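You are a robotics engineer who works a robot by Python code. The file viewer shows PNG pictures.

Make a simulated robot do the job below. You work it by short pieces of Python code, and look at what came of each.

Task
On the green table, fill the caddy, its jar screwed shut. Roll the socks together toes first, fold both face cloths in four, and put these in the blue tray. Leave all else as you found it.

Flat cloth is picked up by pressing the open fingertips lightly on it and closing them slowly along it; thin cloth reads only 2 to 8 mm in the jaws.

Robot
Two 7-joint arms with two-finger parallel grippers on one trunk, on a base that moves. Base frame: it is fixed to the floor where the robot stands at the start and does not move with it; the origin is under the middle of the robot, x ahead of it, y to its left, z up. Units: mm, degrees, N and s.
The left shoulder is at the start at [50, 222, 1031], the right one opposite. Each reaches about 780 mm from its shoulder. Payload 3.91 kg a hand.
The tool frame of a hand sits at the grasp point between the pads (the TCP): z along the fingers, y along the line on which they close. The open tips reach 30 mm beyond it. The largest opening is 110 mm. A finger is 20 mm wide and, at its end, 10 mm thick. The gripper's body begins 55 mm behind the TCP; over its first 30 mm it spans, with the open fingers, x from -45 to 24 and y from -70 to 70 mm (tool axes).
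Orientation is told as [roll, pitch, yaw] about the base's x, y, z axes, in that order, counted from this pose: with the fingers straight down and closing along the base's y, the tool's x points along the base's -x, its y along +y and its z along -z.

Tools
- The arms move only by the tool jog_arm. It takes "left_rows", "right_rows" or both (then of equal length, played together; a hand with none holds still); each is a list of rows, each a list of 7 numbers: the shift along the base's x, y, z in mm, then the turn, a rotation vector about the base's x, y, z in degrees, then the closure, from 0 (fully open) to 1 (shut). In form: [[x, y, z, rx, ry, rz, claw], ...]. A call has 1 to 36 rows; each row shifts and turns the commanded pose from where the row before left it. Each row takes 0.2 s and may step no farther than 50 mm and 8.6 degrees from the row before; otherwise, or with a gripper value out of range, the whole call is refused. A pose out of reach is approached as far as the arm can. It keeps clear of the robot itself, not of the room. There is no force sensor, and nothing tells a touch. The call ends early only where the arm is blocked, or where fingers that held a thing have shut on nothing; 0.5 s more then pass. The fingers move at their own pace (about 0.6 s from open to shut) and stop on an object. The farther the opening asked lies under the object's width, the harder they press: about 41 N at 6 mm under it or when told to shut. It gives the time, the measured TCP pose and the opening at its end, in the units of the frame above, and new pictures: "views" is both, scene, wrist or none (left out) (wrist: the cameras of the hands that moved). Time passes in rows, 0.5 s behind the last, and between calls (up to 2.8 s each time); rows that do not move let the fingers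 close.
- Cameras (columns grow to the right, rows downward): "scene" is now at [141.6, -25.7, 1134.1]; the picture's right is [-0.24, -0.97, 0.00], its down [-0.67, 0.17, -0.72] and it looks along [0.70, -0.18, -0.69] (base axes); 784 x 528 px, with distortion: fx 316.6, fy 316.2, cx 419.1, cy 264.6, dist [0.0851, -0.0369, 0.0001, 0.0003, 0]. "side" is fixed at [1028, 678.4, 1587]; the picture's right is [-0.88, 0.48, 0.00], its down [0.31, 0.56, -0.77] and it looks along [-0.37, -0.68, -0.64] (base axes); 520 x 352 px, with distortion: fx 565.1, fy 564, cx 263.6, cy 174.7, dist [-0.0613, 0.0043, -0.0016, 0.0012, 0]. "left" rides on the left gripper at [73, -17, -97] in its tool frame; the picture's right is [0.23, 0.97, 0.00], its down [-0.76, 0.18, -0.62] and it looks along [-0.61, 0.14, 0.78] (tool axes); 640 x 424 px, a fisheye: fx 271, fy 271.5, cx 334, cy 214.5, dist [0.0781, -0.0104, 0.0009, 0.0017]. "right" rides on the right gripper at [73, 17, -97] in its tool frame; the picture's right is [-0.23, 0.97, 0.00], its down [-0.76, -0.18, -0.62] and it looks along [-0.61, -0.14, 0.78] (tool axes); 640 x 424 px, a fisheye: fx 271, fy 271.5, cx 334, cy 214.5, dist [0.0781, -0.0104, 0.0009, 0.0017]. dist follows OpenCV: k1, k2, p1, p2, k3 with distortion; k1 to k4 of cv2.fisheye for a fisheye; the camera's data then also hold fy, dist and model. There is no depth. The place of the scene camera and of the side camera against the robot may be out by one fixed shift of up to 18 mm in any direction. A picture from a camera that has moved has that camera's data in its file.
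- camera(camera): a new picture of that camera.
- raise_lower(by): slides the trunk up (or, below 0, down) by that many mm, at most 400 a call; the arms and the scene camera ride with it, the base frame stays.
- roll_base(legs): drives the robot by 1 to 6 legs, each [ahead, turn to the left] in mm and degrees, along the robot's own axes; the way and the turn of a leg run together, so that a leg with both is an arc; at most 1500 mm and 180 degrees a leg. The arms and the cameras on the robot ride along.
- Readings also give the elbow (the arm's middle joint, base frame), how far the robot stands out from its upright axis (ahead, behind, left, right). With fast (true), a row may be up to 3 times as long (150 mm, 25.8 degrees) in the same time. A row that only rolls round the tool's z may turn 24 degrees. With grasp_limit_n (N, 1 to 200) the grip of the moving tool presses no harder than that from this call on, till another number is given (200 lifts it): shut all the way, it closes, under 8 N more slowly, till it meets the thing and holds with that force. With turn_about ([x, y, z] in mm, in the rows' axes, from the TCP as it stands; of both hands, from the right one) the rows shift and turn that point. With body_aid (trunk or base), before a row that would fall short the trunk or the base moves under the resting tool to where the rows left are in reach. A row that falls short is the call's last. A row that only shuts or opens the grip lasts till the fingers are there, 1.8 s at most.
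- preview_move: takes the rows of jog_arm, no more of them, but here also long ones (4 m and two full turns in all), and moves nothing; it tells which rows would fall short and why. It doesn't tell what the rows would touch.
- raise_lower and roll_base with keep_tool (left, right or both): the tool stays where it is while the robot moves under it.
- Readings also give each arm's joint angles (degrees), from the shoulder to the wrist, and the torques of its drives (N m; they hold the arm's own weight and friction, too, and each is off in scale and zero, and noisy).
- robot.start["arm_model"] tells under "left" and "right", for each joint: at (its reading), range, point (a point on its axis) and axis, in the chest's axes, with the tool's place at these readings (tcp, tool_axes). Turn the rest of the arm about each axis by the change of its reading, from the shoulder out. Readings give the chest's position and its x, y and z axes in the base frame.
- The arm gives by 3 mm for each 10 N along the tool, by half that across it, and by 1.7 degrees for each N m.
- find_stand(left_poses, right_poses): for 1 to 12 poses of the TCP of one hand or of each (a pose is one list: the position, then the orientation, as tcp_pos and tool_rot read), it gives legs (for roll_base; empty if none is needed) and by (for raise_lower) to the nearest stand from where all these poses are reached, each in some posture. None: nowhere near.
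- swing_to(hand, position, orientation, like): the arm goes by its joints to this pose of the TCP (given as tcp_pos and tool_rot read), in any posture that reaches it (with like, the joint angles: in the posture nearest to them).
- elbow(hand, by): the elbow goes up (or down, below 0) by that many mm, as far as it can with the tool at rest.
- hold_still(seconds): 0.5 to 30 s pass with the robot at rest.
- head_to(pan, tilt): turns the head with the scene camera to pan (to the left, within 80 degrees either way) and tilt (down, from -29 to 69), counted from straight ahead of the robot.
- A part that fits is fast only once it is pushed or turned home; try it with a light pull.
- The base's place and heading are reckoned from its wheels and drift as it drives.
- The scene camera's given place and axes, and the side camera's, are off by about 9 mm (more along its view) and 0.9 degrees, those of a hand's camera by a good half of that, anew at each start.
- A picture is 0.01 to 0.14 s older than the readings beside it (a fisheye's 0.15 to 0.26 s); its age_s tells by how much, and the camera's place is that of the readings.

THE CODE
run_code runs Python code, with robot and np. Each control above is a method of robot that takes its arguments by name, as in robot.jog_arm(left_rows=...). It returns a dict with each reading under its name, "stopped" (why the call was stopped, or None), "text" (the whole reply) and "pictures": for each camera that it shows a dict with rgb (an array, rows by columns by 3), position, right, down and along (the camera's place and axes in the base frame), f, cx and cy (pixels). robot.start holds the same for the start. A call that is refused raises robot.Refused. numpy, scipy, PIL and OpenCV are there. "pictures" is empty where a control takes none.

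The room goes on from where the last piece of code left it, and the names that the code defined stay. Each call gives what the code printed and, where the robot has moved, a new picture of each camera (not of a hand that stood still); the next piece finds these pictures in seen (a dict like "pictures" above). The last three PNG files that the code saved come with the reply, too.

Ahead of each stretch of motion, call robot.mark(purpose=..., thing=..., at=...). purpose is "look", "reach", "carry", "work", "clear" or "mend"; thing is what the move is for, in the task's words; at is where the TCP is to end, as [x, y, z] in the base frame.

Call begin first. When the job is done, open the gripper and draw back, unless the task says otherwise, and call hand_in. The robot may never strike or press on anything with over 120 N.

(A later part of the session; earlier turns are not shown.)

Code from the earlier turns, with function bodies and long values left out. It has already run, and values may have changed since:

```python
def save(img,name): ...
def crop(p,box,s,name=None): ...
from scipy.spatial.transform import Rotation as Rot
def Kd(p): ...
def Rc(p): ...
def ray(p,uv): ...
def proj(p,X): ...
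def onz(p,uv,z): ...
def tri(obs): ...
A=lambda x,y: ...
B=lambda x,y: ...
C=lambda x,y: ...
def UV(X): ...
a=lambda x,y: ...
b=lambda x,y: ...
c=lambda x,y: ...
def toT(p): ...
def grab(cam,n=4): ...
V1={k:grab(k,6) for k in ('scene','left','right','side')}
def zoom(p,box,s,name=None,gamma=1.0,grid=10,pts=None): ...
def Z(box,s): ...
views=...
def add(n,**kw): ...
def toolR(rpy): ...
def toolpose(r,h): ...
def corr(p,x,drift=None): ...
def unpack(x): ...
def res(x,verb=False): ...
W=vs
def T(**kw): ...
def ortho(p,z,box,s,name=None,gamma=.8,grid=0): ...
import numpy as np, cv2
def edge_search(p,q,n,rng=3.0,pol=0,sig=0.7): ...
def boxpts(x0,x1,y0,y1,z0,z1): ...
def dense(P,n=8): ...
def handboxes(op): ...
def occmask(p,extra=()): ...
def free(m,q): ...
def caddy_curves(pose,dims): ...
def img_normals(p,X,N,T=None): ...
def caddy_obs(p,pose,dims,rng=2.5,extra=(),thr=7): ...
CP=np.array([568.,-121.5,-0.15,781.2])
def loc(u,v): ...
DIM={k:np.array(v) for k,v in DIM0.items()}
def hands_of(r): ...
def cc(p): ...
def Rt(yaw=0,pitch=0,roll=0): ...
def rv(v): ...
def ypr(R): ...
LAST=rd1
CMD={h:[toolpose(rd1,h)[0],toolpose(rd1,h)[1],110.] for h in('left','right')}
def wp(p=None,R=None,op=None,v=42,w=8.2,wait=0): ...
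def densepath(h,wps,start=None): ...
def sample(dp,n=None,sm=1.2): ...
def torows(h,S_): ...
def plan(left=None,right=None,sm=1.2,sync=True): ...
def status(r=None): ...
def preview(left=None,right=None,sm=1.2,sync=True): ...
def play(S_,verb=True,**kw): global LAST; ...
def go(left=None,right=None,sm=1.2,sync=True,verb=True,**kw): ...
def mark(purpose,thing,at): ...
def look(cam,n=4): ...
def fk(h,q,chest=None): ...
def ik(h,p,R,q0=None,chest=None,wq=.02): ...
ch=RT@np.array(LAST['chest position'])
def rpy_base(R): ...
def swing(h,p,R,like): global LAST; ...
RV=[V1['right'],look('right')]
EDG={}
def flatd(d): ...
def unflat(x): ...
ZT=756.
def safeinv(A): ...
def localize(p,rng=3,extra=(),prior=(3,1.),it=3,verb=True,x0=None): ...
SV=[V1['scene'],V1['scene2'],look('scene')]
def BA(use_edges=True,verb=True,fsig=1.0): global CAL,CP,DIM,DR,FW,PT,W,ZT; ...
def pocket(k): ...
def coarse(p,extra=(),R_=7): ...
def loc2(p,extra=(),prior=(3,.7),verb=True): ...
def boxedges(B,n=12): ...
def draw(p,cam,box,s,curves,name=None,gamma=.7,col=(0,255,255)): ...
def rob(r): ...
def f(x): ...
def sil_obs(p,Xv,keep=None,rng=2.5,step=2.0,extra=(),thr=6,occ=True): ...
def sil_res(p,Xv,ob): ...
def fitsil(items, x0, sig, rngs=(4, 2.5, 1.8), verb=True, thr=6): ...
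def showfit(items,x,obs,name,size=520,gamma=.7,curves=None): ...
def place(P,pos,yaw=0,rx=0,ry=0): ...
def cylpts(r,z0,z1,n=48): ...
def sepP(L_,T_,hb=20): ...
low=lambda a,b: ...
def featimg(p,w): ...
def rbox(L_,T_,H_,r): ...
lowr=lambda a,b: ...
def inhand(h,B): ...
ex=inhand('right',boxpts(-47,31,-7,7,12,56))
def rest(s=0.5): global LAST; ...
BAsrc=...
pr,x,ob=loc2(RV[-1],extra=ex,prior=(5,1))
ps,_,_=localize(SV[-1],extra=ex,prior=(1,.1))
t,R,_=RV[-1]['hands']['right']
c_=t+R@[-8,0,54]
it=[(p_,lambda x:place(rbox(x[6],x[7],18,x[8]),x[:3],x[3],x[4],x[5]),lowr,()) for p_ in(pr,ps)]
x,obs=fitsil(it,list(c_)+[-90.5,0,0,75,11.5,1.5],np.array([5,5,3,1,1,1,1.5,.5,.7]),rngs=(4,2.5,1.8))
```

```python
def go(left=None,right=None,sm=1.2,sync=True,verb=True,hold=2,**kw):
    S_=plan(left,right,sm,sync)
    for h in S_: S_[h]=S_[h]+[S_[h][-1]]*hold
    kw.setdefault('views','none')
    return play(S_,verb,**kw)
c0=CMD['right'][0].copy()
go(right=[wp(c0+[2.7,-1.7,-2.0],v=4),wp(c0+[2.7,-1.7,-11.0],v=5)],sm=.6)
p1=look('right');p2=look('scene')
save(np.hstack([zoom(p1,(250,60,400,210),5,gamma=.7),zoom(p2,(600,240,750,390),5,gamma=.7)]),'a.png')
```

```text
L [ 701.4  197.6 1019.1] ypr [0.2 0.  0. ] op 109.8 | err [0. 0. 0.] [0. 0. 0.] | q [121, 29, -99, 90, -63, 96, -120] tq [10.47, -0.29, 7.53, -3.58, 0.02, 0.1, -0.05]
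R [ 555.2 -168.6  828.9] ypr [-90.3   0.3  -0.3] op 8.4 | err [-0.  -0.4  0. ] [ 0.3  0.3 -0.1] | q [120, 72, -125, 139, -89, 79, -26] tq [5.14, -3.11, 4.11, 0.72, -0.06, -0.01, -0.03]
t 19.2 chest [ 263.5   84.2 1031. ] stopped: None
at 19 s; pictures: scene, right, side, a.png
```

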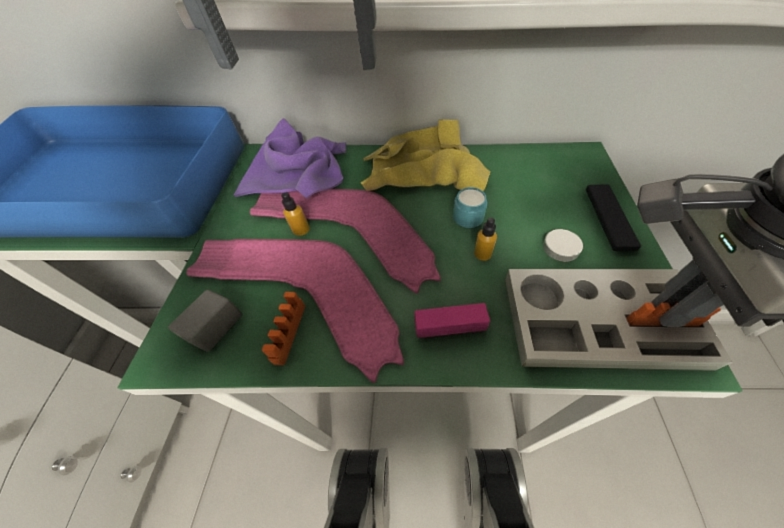

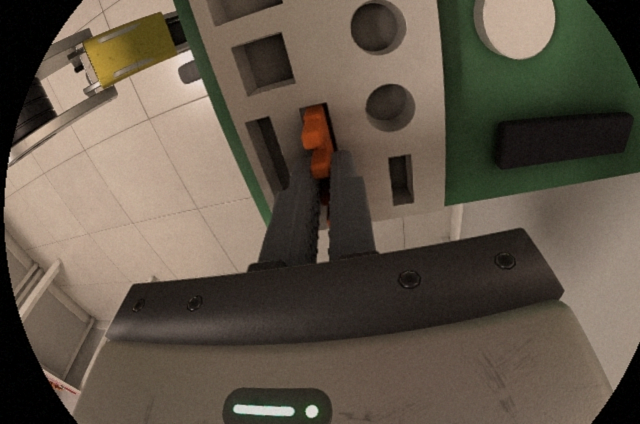

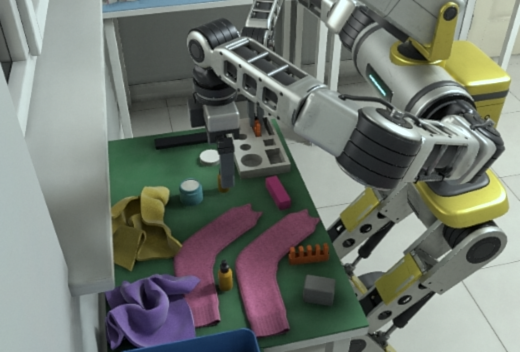

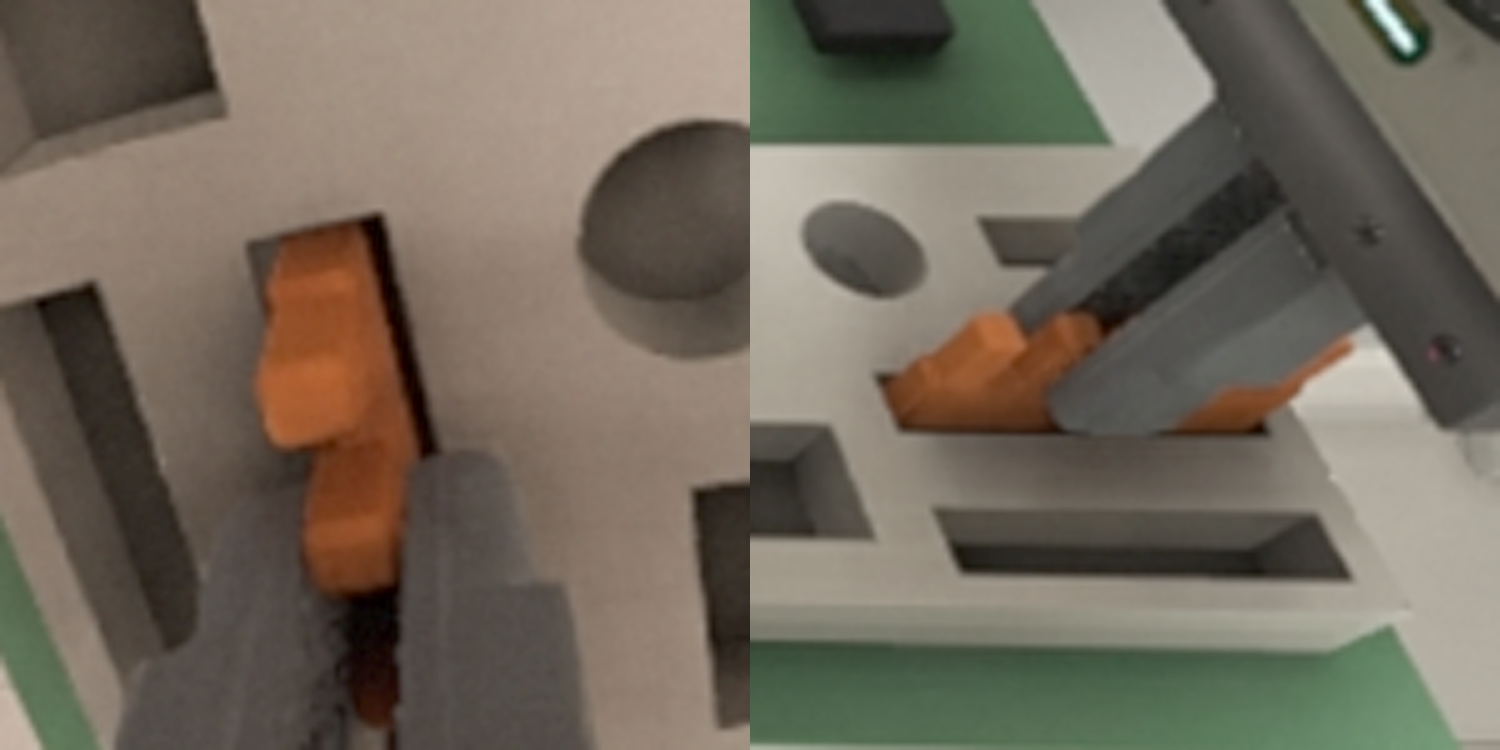

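```python
c0=CMD['right'][0].copy()
go(right=[wp(c0+[0,0,-13.5],v=7)],hold=0,sm=.8)
mark('clear','toe separator',c0+[0,0,40])
go(right=[wp(op=24)],sm=.01,hold=0)
it=[(W[v],lambda x:place(rbox(74.5,11,18,2),[x[0],x[1],ZT],x[2]),lowr,()) for v in('S1','D0')]
x,obs=fitsil(it,[550.3,249,-5.5],np.array([5,5,5]));SEP2=x
ax=np.array([np.cos(np.radians(x[2])),np.sin(np.radians(x[2])),0]);g2=np.array([x[0],x[1],811.])-8*ax
c0=CMD['right'][0].copy()
Rw=[wp(c0+[0,0,42],v=25),wp([545,-60,880],Rt(-65),36),wp(g2+[0,-15,50],Rt(x[2])),wp(g2+[0,0,30],v=20)]
Lw=[wp([620,470,950],Rt(30),70,v=30)]
preview(left=Lw,right=Rw+[wp(g2)],sync=False);
```

```text
L [ 701.4  197.4 1019.2] ypr [0.2 0.  0. ] op 109.8 | err [-0.  -0.2  0.1] [0. 0. 0.] | q [121, 29, -99, 90, -63, 96, -120] tq [9.96, 0.44, 7.33, -3.19, -0.02, 0.06, -0.03]
R [ 555.  -168.7  815. ] ypr [-90.3   0.2  -0.3] op 8.4 | err [-0.2 -0.4 -0.4] [ 0.2  0.3 -0.1] | q [114, 72, -123, 138, -92, 78, -25] tq [5.87, -2.1, 4.13, 0.49, -0.03, -0.07, -0.12]
t 20.2 chest [ 263.6   84.1 1031.7] stopped: None
L [ 701.4  197.7 1019. ] ypr [0.2 0.  0. ] op 109.8 | err [-0.   0.1 -0.1] [0. 0. 0.] | q [121, 29, -99, 90, -63, 96, -120] tq [10.16, 0.08, 7.56, -3.39, 0.05, 0.1, -0.05]
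R [ 554.8 -168.6  815. ] ypr [-90.3   0.2   0.2] op 24.3 | err [-0.5 -0.4 -0.4] [ 0.2 -0.2 -0.1] | q [114, 72, -123, 139, -93, 78, -25] tq [5.99, -2.31, 4.06, 0.94, 0.03, 0.02, -0.07]
t 20.7 chest [ 263.5   84.2 1031.6] stopped: None
fit [550.55 246.44  -5.36] 
 sd [0.28 0.13 0.35] [(38, 0.14), (26, 0.42)]
16 rows: every row is in reach
at 21 s; pictures: scene, right, side
```

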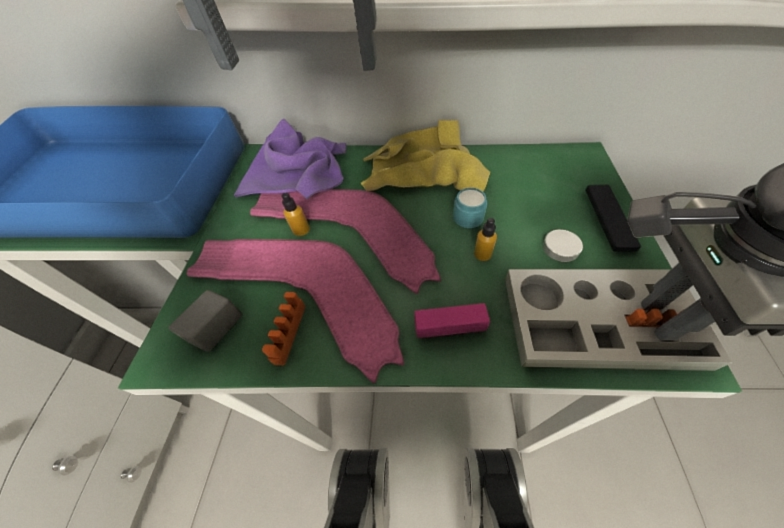

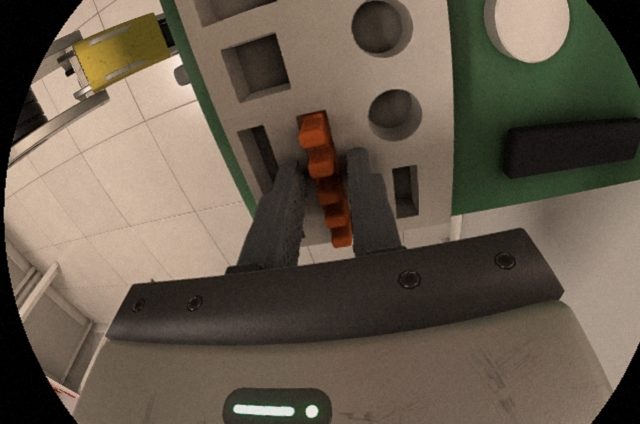

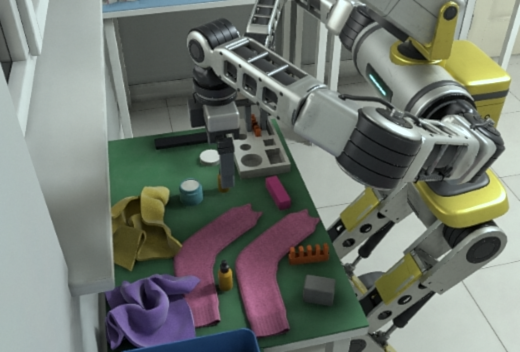

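```python
mark('reach','second toe separator',g2)
Lw=[wp([610,470,940],Rt(-10),60,v=32)]
go(left=Lw,right=Rw,sync=False)
RV.append(look('right'));LV=[V1['left'],look('left')]
p=cc(RV[-1])
it=[(p_,lambda x:place(rbox(74.5,11,18,2),[x[0],x[1],ZT],x[2]),lowr,()) for p_ in(p,)]
x,obs=fitsil(it,SEP2,np.array([5,5,5]),rngs=(5,2.5,1.8));showfit(it,x,obs,'a.png',800)
```

```text
L [609.9 470.1 940.4] ypr [-9.8  0.1  0. ] op 60.0 | err [-0.1  0.1  0.4] [0.  0.1 0.2] | q [120, 83, -102, 114, -79, 105, -158] tq [5.34, -4.99, 7.69, -1.26, 0.01, 0.12, -0.07]
R [542.4 246.8 841. ] ypr [-5.4  0.   0.1] op 36.5 | err [-0.2 -0.4  0. ] [ 0.1 -0.  -0. ] | q [104, -17, -100, 89, -76, 77, -72] tq [8.89, 2.12, 5.24, -0.84, -0.04, -0.05, -0.01]
t 24.3 chest [ 263.5   84.2 1030. ] stopped: None
fit [549.88 249.84  -4.95] 
 sd [0.16 0.06 0.16] [(57, 0.15)]
at 24 s; pictures: scene, right, left, side, a.png
```

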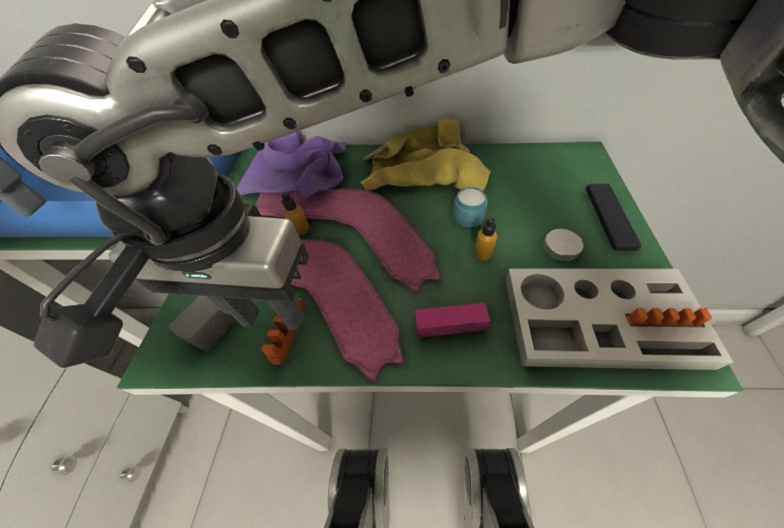

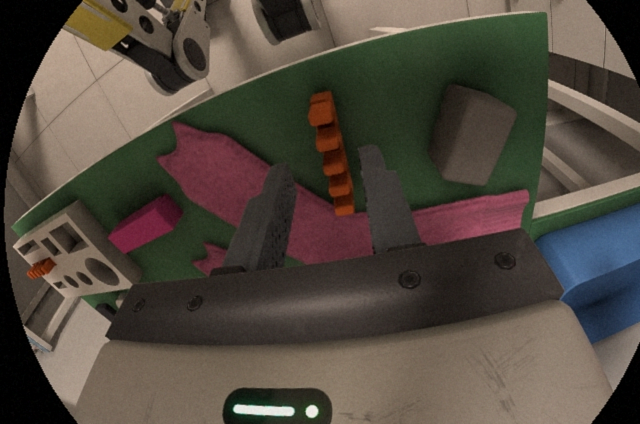

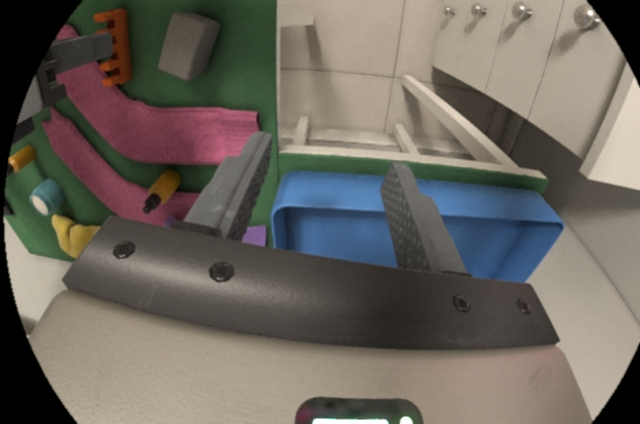

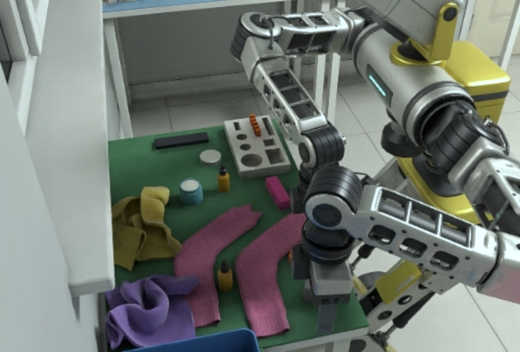

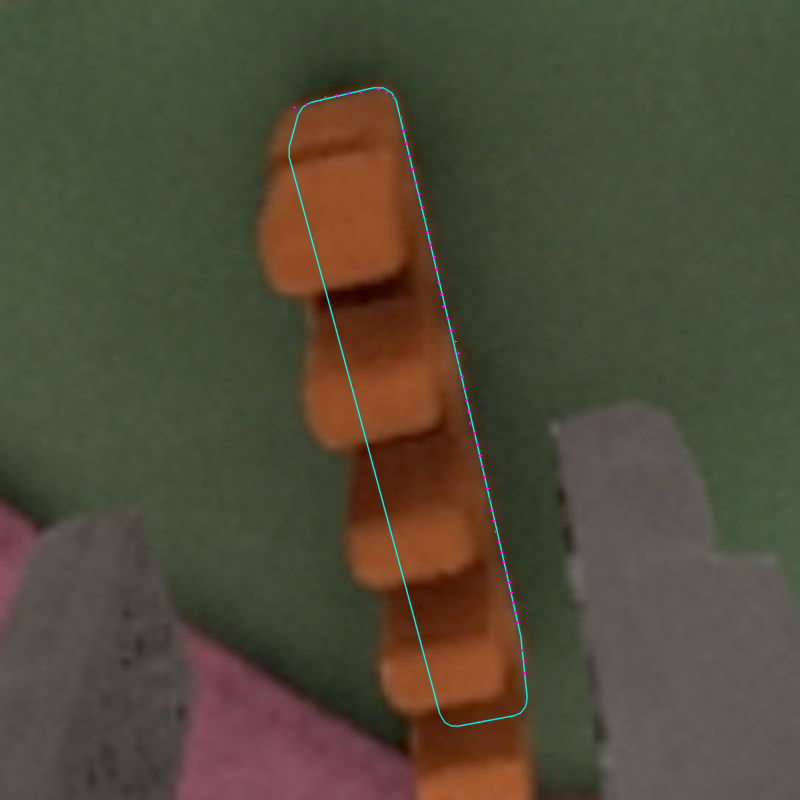

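```python
ax=np.array([np.cos(np.radians(-5)),np.sin(np.radians(-5)),0]);g2=np.array([550.1,249.3,811.])-8*ax
go(right=[wp(g2+[0,0,20],Rt(-5),28,v=15),wp(g2,v=15)],hold=0,verb=False)
go(right=[wp(op=0)],sm=.01,hold=0)
pk=pocket('sb');tg=pk+[0,7.5,52.2+4]
mark('carry','second toe separator',tg-[0,0,24])
# pumice from the pictures
FEAT=None
PUM=np.array([557.5,333.,-23.])
Rw=[wp(g2+[0,-4,45],v=25),wp([528,-120,872],Rt(-88)),wp(tg+[0,0,14],Rt(-90+CP[2]),v=30),wp(tg,v=12)]
Lw=[wp(wait=5),wp([PUM[0],PUM[1]+10,880],Rt(-23),52,v=25),wp([PUM[0],PUM[1],850],v=15)]
go(left=Lw,right=Rw,sync=False)
RV.append(look('right'));SV.append(look('scene'));LV.append(look('left'))
ex=inhand('right',boxpts(-47,31,-7,7,12,56));sep1hull=[boxpts(548,563,-216,-135,783,805)]
pr,x,ob=loc2(RV[-1],extra=ex+sep1hull,prior=(2,.4));ps,_,_=localize(SV[-1],extra=ex+sep1hull,prior=(1,.1))
t,R,_=RV[-1]['hands']['right'];c_=t+R@[-8,0,52.2];print(c_,pk)
FEAT=(1,-1,0)
it=[(p_,lambda x:place(rbox(x[6],x[7],18,x[8]),x[:3],x[3],x[4],x[5]),lowr,()) for p_ in(pr,ps)]
x,obs=fitsil(it,list(c_)+[-90.5,0,0,74.5,11,2.3],np.array([5,5,1,1,1,1,.7,.5,.4]),rngs=(3,2,1.8));showfit(it,x,obs,'b.png',750)
```

```text
L [609.9 470.1 940.4] ypr [-9.8  0.1  0. ] op 60.0 | err [-0.1  0.1  0.4] [0.  0.1 0.2] | q [120, 83, -102, 114, -79, 105, -158] tq [5.69, -4.88, 7.73, -1.11, 0.03, 0.13, -0.06]
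R [542.4 250.  810.6] ypr [-4.9  0.   0. ] op 9.5 | err [ 0.3 -0.  -0.4] [0.  0.  0.1] | q [100, -18, -103, 88, -79, 74, -72] tq [8.98, 2.03, 5.31, -0.47, 0.04, 0.01, -0.06]
t 26.9 chest [ 263.5   84.2 1030. ] stopped: None
L [557.  338.6 869.1] ypr [-23.2   0.   -0.1] op 50.9 | err [-0.5  5.6 19.1] [-0.1  0.  -0.2] | q [113, 74, -108, 138, -82, 88, -140] tq [5.97, -2.33, 6.52, -1.45, 0.13, 0.17, -0.12]
R [ 529.3 -111.1  869.5] ypr [-85.1  -0.1   0. ] op 8.4 | err [ 5.8 56.3 29.6] [-0.1 -0.   5.3] | q [122, 60, -116, 144, -79, 79, -15] tq [5.51, -2.9, 3.86, -0.78, 0.07, 0.05, -0.04]
t 30.0 chest [ 263.6   84.3 1031.1] stopped: None
right n 276 rms 0.2 [ 1.   -0.3  -0.36 -0.07 -0.09  0.06]
scene n 243 rms 0.13 [-0.11 -0.13  0.27 -0.01  0.04 -0.01]
[ 530.04 -119.16  817.31] [ 523.51 -174.92  783.65]
fit [ 530.25 -117.09  818.74  -86.78    0.06    0.28   74.52    9.78    2.73] 
 sd [0.26 0.42 0.55 0.54 0.97 0.87 0.7  0.25 0.33] [(26, 0.37), (23, 0.39)]
at 30 s; pictures: scene, right, left, side, b.png
```

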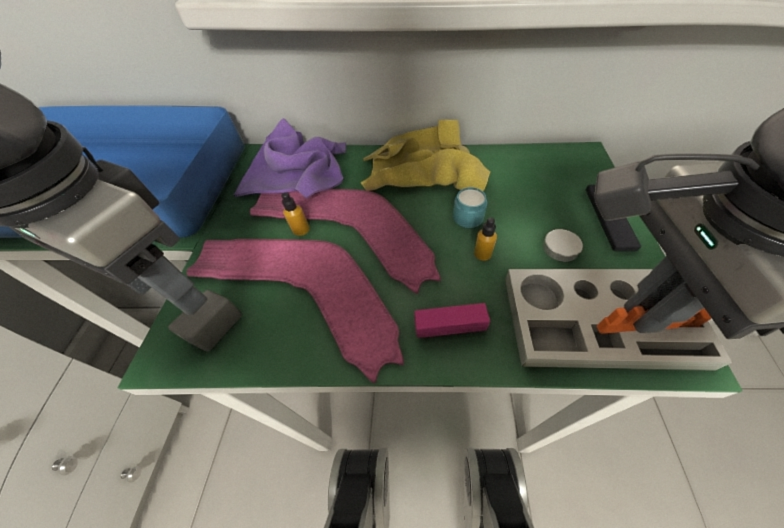

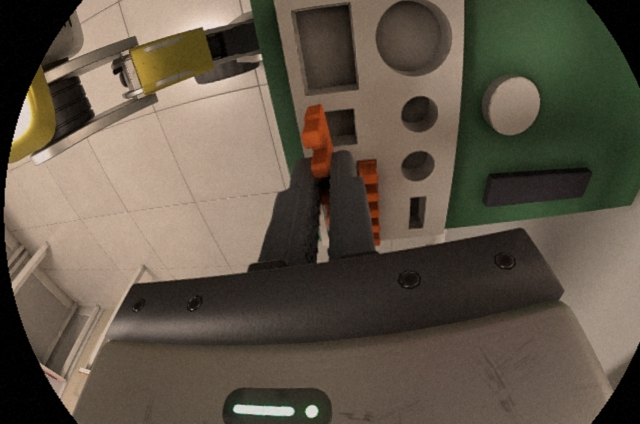

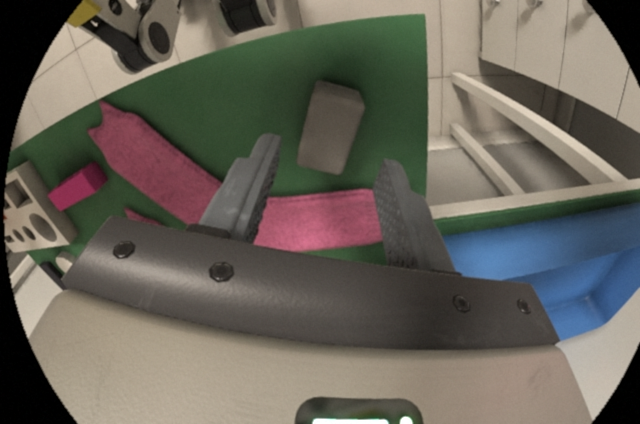

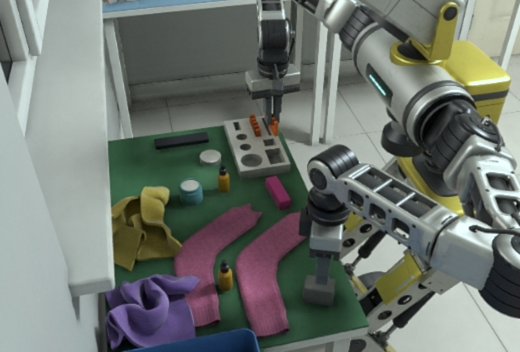

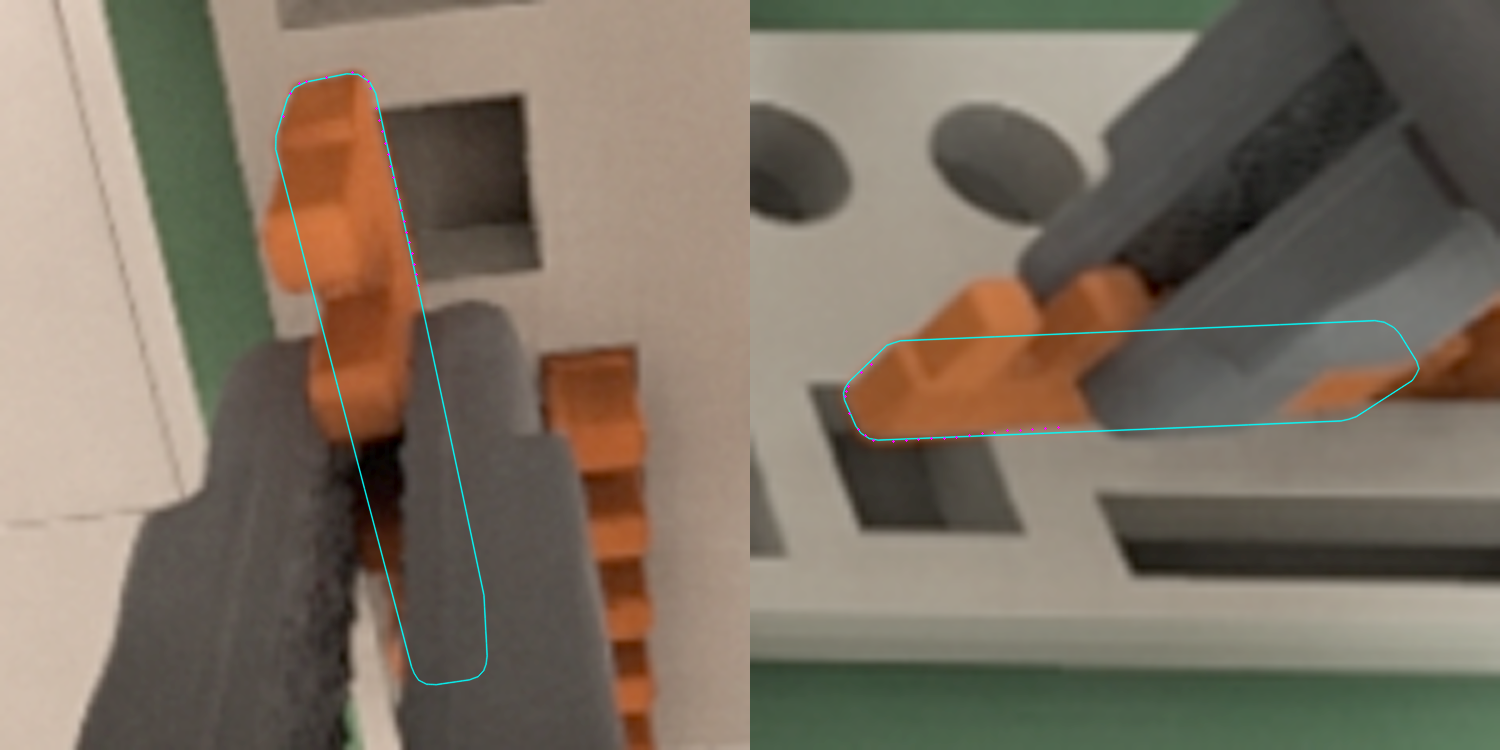

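```python
print(LAST['text'])
def sync_cmd(hs=('left','right')):
    for h in hs:
        t,R=toolpose(LAST,h);CMD[h][0]=t;CMD[h][1]=R
sync_cmd()
for dz in(0,40,60,80):
    for z in(840,815):
        q,e=ik('right',np.array([523.5,-167.4,z]),Rt(-90.4),chest=ch+[0,0,dz]);print(dz,z,q.round(0),round(e,1))
preview(right=[wp(tg+[0,0,14],Rt(-90+CP[2]),v=30),wp(tg,v=12),wp(tg-[0,0,24])]);
```

```text
time: 30.0
left_tcp_pos: [626.3, 180.7, 869.1]
left_tool_rot: [-0.1, 0.0, -38.4]
left_opening: 50.9
left_joint angles: [113.4, 73.5, -108.2, 137.9, -82.4, 88.0, -140.1]
left_joint torques: [5.97, -2.33, 6.52, -1.45, 0.13, 0.17, -0.12]
left_elbow: [549.0, 459.0, 1066.0]
right_tcp_pos: [481.7, -246.0, 869.5]
right_tool_rot: [0.0, -0.1, -100.3]
right_opening: 8.4
right_joint angles: [121.7, 60.0, -115.7, 144.1, -79.1, 79.2, -15.2]
right_joint torques: [5.51, -2.9, 3.86, -0.78, 0.07, 0.05, -0.04]
right_elbow: [342.0, -493.0, 1110.0]
right hand out of reach, approached as far as the arm can: row 13 (row 13: joint 4 at its end (1 is at the shoulder); short by 22.0 mm and 3.0 degrees)
left joints allow a turn about the tool's z of: [30.0, -310.0]
right joints allow a turn about the tool's z of: [190.0, -150.0]
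trunk travel left (down, up): [-273.0, 210.0]
robot x, y, heading: [275.9, 13.3, -15.2]
stands out: [340.0, 290.0, 560.0, 540.0]
chest position: [276.5, 12.2, 1031.1]
chest axes: [[0.9658, -0.2594, 0.0], [0.2594, 0.9658, 0.0], [0.0, 0.0, 1.0]]
head pan, tilt: [0.0, 54.1]
0 840 [ 123.   74. -126.  142.  -85.   82.  -25.] 11.7
0 815 [ 120.   73. -129.  142.  -91.   78.  -24.] 10.7
40 840 [ 117.   73. -130.  142.  -95.   76.  -23.] 9.2
40 815 [ 111.   73. -131.  142. -102.   73.  -21.] 5.2
60 840 [ 113.   73. -131.  142. -100.   73.  -21.] 6.1
60 815 [ 107.   72. -132.  142. -108.   70.  -18.] 0.6
80 840 [ 108.   72. -132.  142. -106.   71.  -19.] 1.8
80 815 [ 103.   71. -133.  140. -112.   67.  -17.] 0.0
5 rows: right hand would fall short: row 2, 4 (row 2: joint 4 at its end (1 is at the shoulder); short by 29.0 mm and 3.0 degrees; the last pose is in reach with the trunk moved by 50.0 mm; with body_aid the robot looks for a place from which the rows are in reach)
at 30 s; pictures: scene, side
```

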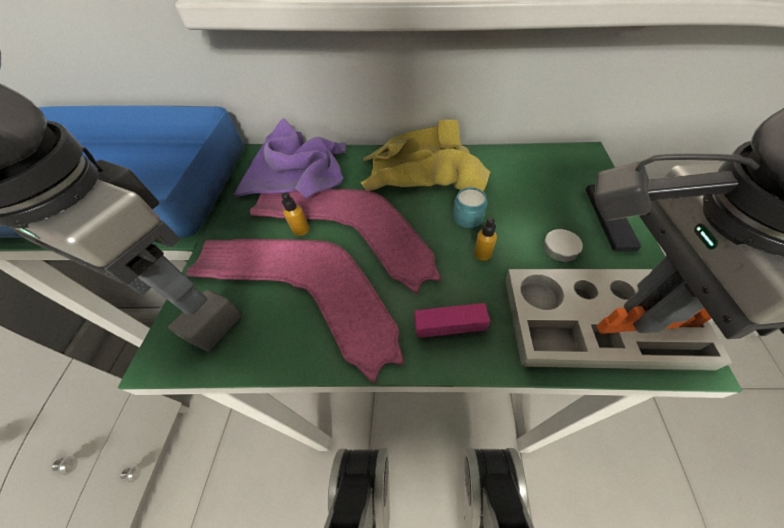

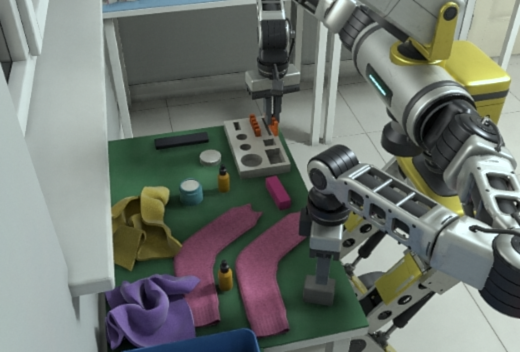

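```python
def play(S_,verb=True,**kw):
    global LAST
    n=len(next(iter(S_.values())))
    for i in range(0,n,36):
        rows={h+'_rows':torows(h,s[i:i+36]) for h,s in S_.items()}
        r=robot.jog_arm(**rows,**kw);LAST=r
        for h,s in S_.items(): CMD[h]=list(s[i:i+36][-1])
        odd=[l for l in r['text'].split('\n') if not l.startswith(('time','left_','right_','trunk travel','robot x','stands','chest','head','left joints','right joints'))]
        if odd: print('NOTE',odd)
        if r['stopped'] or any('out of reach' in l for l in odd):
            print('ENDED EARLY');sync_cmd(list(S_));status(r);raise RuntimeError('early end')
    if verb: status(r)
    return r
mark('carry','second toe separator',tg-[0,0,24])
LAST=robot.raise_lower(by=100,keep_tool='both');status();sync_cmd()
Rw=[wp(tg+[0,0,14],Rt(-90+CP[2]),v=30),wp(tg,v=12)];Lw=[wp([PUM[0],PUM[1],850],Rt(-23),v=15)]
r=preview(right=Rw+[wp(tg-[0,0,24])],left=Lw)
if 'every row' in r['text']:
    go(left=Lw,right=Rw)
    RV.append(look('right'));SV.append(look('scene'));LV.append(look('left'))
    ex=inhand('right',boxpts(-47,31,-7,7,12,56))
    pr,x,ob=loc2(RV[-1],extra=ex+sep1hull,prior=(2,.4));ps,_,_=loc2(SV[-1],extra=ex+sep1hull,prior=(2,.1))
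    t,R,_=RV[-1]['hands']['right'];c_=t+R@[-8,0,52.2];print(c_,pk)
    it=[(p_,lambda x:place(rbox(x[6],x[7],18,x[8]),x[:3],x[3],x[4],x[5]),lowr,()) for p_ in(pr,ps)]
    x,obs=fitsil(it,list(c_)+[-90.5,0,0,74.5,11,2.3],np.array([5,5,1,1,1,1,.7,.5,.4]),rngs=(3,2,1.8));showfit(it,x,obs,'b.png',750)
```

```text
L [557.1 338.6 867.9] ypr [-23.1   0.   -0.1] op 50.9 | err [ 0.1  0.  -1.2] [ 0.  -0.   0.1] | q [101, 71, -120, 136, -102, 74, -138] tq [6.44, -0.96, 6.55, 1.68, 0.11, 0.18, -0.07]
R [ 530.4 -111.   868.9] ypr [-85.4  -0.   -0.2] op 8.4 | err [ 1.   0.1 -0.6] [ 0.1  0.2 -0.3] | q [108, 56, -128, 142, -102, 68, -9] tq [7.17, -0.98, 3.8, 1.64, 0.13, 0.12, -0.1]
t 32.1 chest [ 263.5   84.2 1128.7] stopped: None
5 rows: every row is in reach
L [557.3 333.6 850.8] ypr [-23.1   0.   -0.1] op 50.9 | err [-0.2  0.6  0.8] [-0.1  0.  -0.1] | q [98, 68, -121, 135, -105, 71, -135] tq [6.12, -0.98, 6.13, 1.62, 0.05, 0.11, -0.07]
R [ 523.3 -167.9  840.2] ypr [-90.1  -0.3  -0.2] op 8.4 | err [-0.2 -0.4  0.3] [-0.3  0.2  0.3] | q [96, 73, -124, 141, -111, 72, -19] tq [4.6, -0.96, 3.37, 2.19, -0.01, -0.02, -0.03]
t 33.6 chest [ 263.5   84.2 1130.5] stopped: None
right n 184 rms 0.15 [ 0.69  0.14 -0.34 -0.12 -0.05  0.06]
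scene n 224 rms 0.09 [ 0.28 -0.76  0.52 -0.09 -0.01  0.03]
[ 523.12 -176.14  788.04] [ 523.51 -174.92  783.65]
fit [ 523.2  -174.38  788.78  -90.64   -0.26    0.56   74.52    9.75    2.67] 
 sd [0.29 0.44 0.67 0.54 0.96 0.92 0.7  0.27 0.33] [(28, 0.2), (10, 0.25)]
at 34 s; pictures: scene, right, left, side, b.png
```

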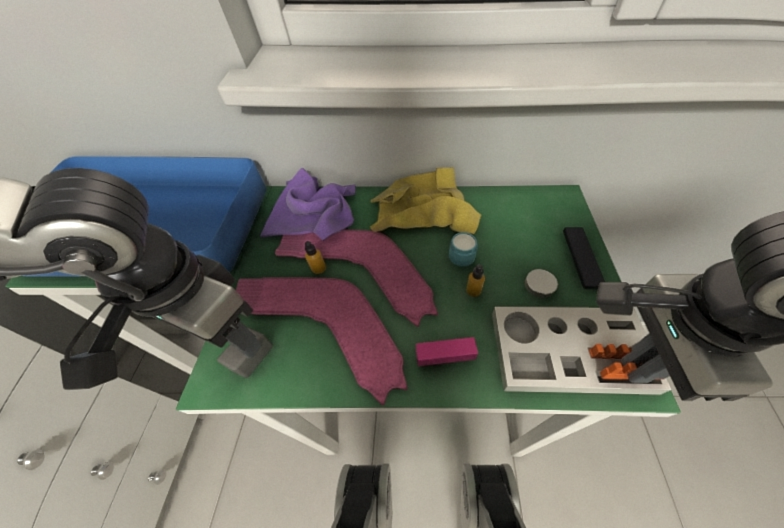

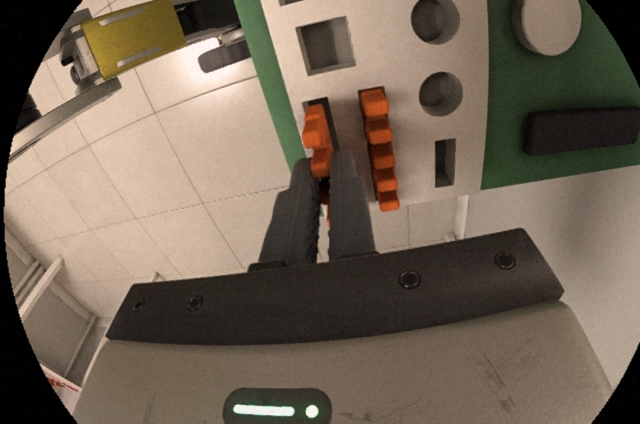

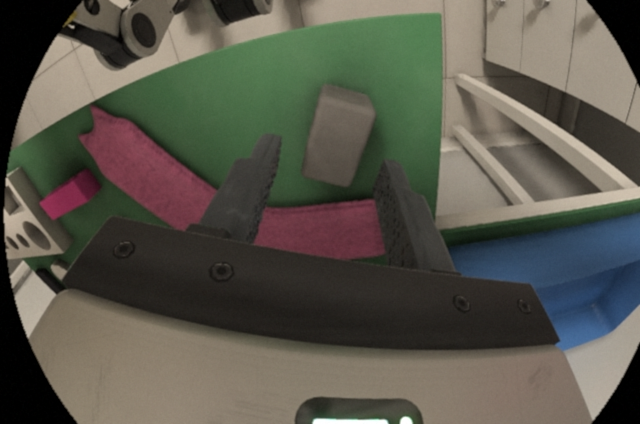

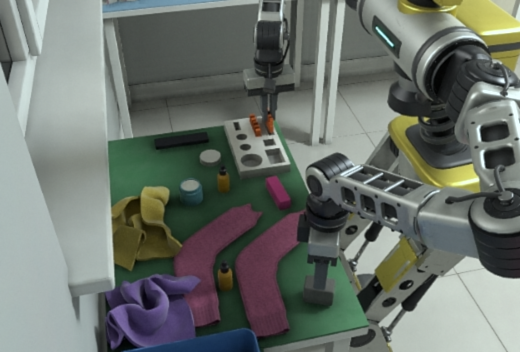

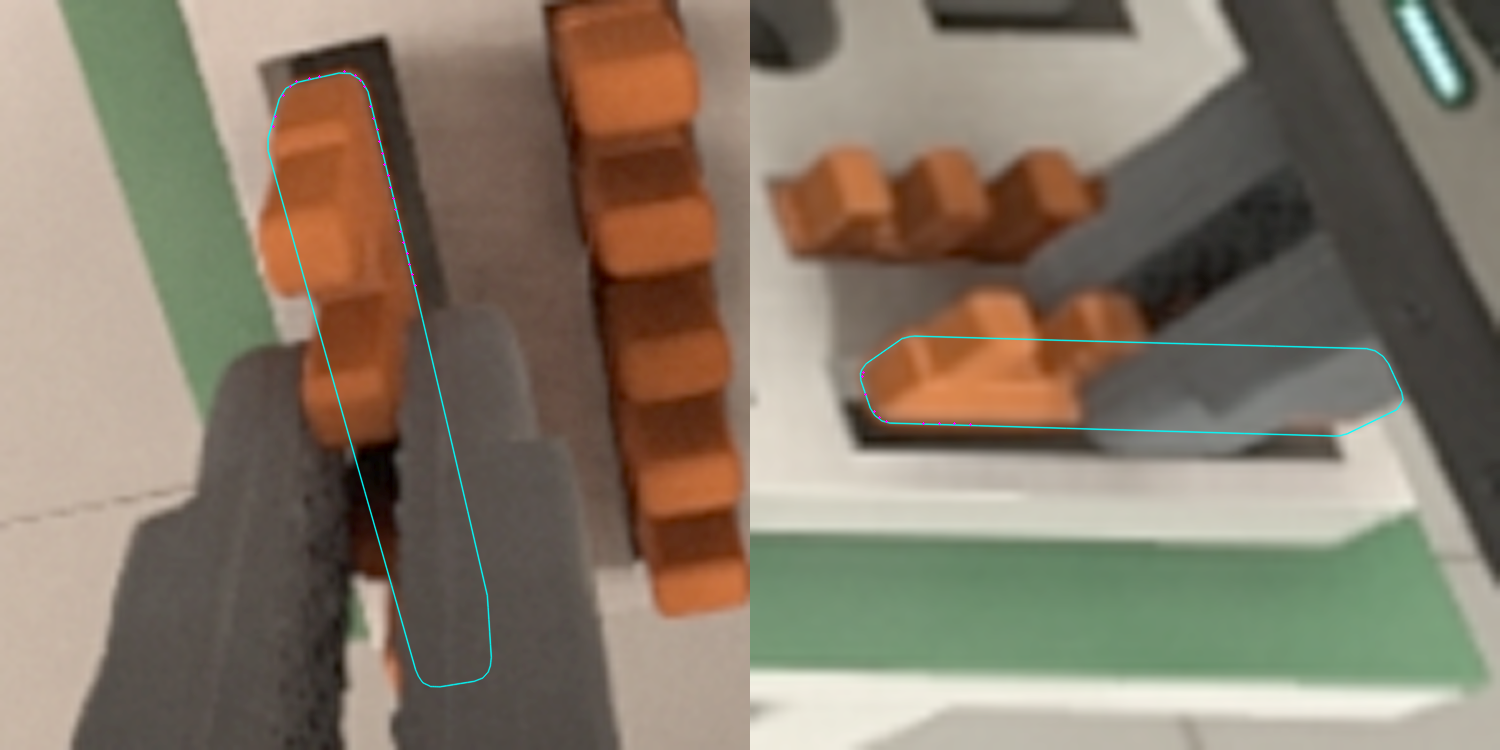

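```python
FEAT=(.6,-1,.4)
cams=[cc(LV[-1]),cc(LV[-3]),cc(RV[-3]),W['S1']]
it=[(p_,lambda x:place(rbox(x[3],x[4],x[5],1.5),[x[0],x[1],ZT],x[2]),None,()) for p_ in cams]
x,obs=fitsil(it,[557.5,333,-23,53,33,39],np.array([5,5,5,3,3,3]),rngs=(5,3,2),thr=3);showfit(it,x,obs,'a.png');PUMF=x
it=[(cams[0],lambda x:place(rbox(PUMF[3],PUMF[4],PUMF[5],1.5),[x[0],x[1],ZT],x[2]),None,())]
x,obs=fitsil(it,PUMF[:3],np.array([5,5,5]),rngs=(4,2),thr=3);PUM=x
print(DIM['pum']*[1,1,2,2])
```

```text
fit [559.26 336.76 -25.45  52.58  32.62  39.43] 
 sd [0.06 0.04 0.14 0.11 0.1  0.13] [(138, 1.06), (104, 0.44), (150, 0.88), (99, 0.82)]
fit [558.92 336.44 -25.55] 
 sd [0.08 0.06 0.19] [(140, 0.78)]
[-31.2   64.55  35.32  55.79]
at 34 s; pictures: a.png
```

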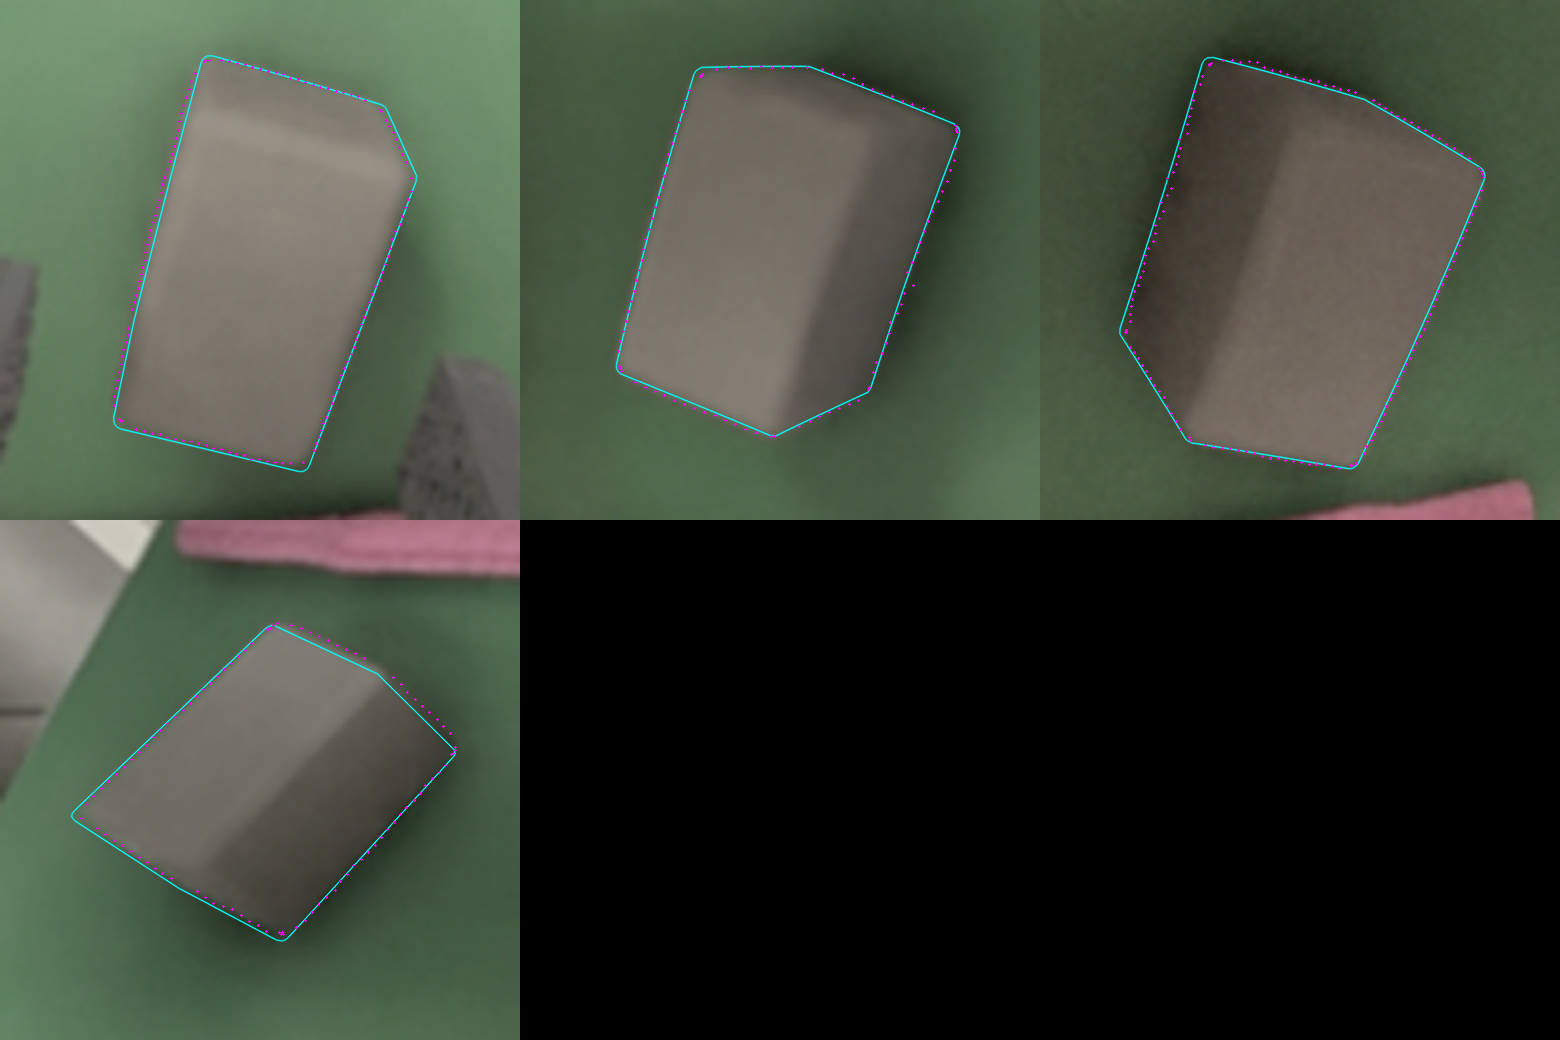

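```python
c0=CMD['right'][0].copy();gp=np.array([559.,336.4,812.])
go(right=[wp(c0+[.3,-.4,-3],v=4),wp(c0+[.3,-.4,-24.3],v=6)],left=[wp(gp+[0,0,24],Rt(-25.5),v=10),wp(gp,v=12)],sm=.8,hold=1,grasp_limit_n=18)
p1=look('right');p2=look('left')
save(np.hstack([zoom(p1,(250,60,400,210),5,gamma=.7),zoom(p2,(260,70,410,220),5,gamma=.7)]),'a.png')
```

```text
L [559.6 336.7 813. ] ypr [-25.4   0.1   0.2] op 50.9 | err [0.6 0.3 1. ] [0.2 0.  0.1] | q [92, 66, -123, 131, -111, 66, -136] tq [5.86, -0.04, 5.76, 2.61, -0.09, 0.04, 0.03]
R [ 523.3 -167.8  816.4] ypr [-90.1  -0.2  -0.3] op 8.4 | err [-0.5  0.1  0.8] [-0.2  0.3  0.3] | q [91, 71, -125, 138, -116, 68, -17] tq [5.42, 0.27, 3.54, 2.65, 0.05, 0.04, -0.08]
t 35.3 chest [ 263.5   84.2 1130.5] stopped: None
at 35 s; pictures: scene, right, left, side, a.png
```

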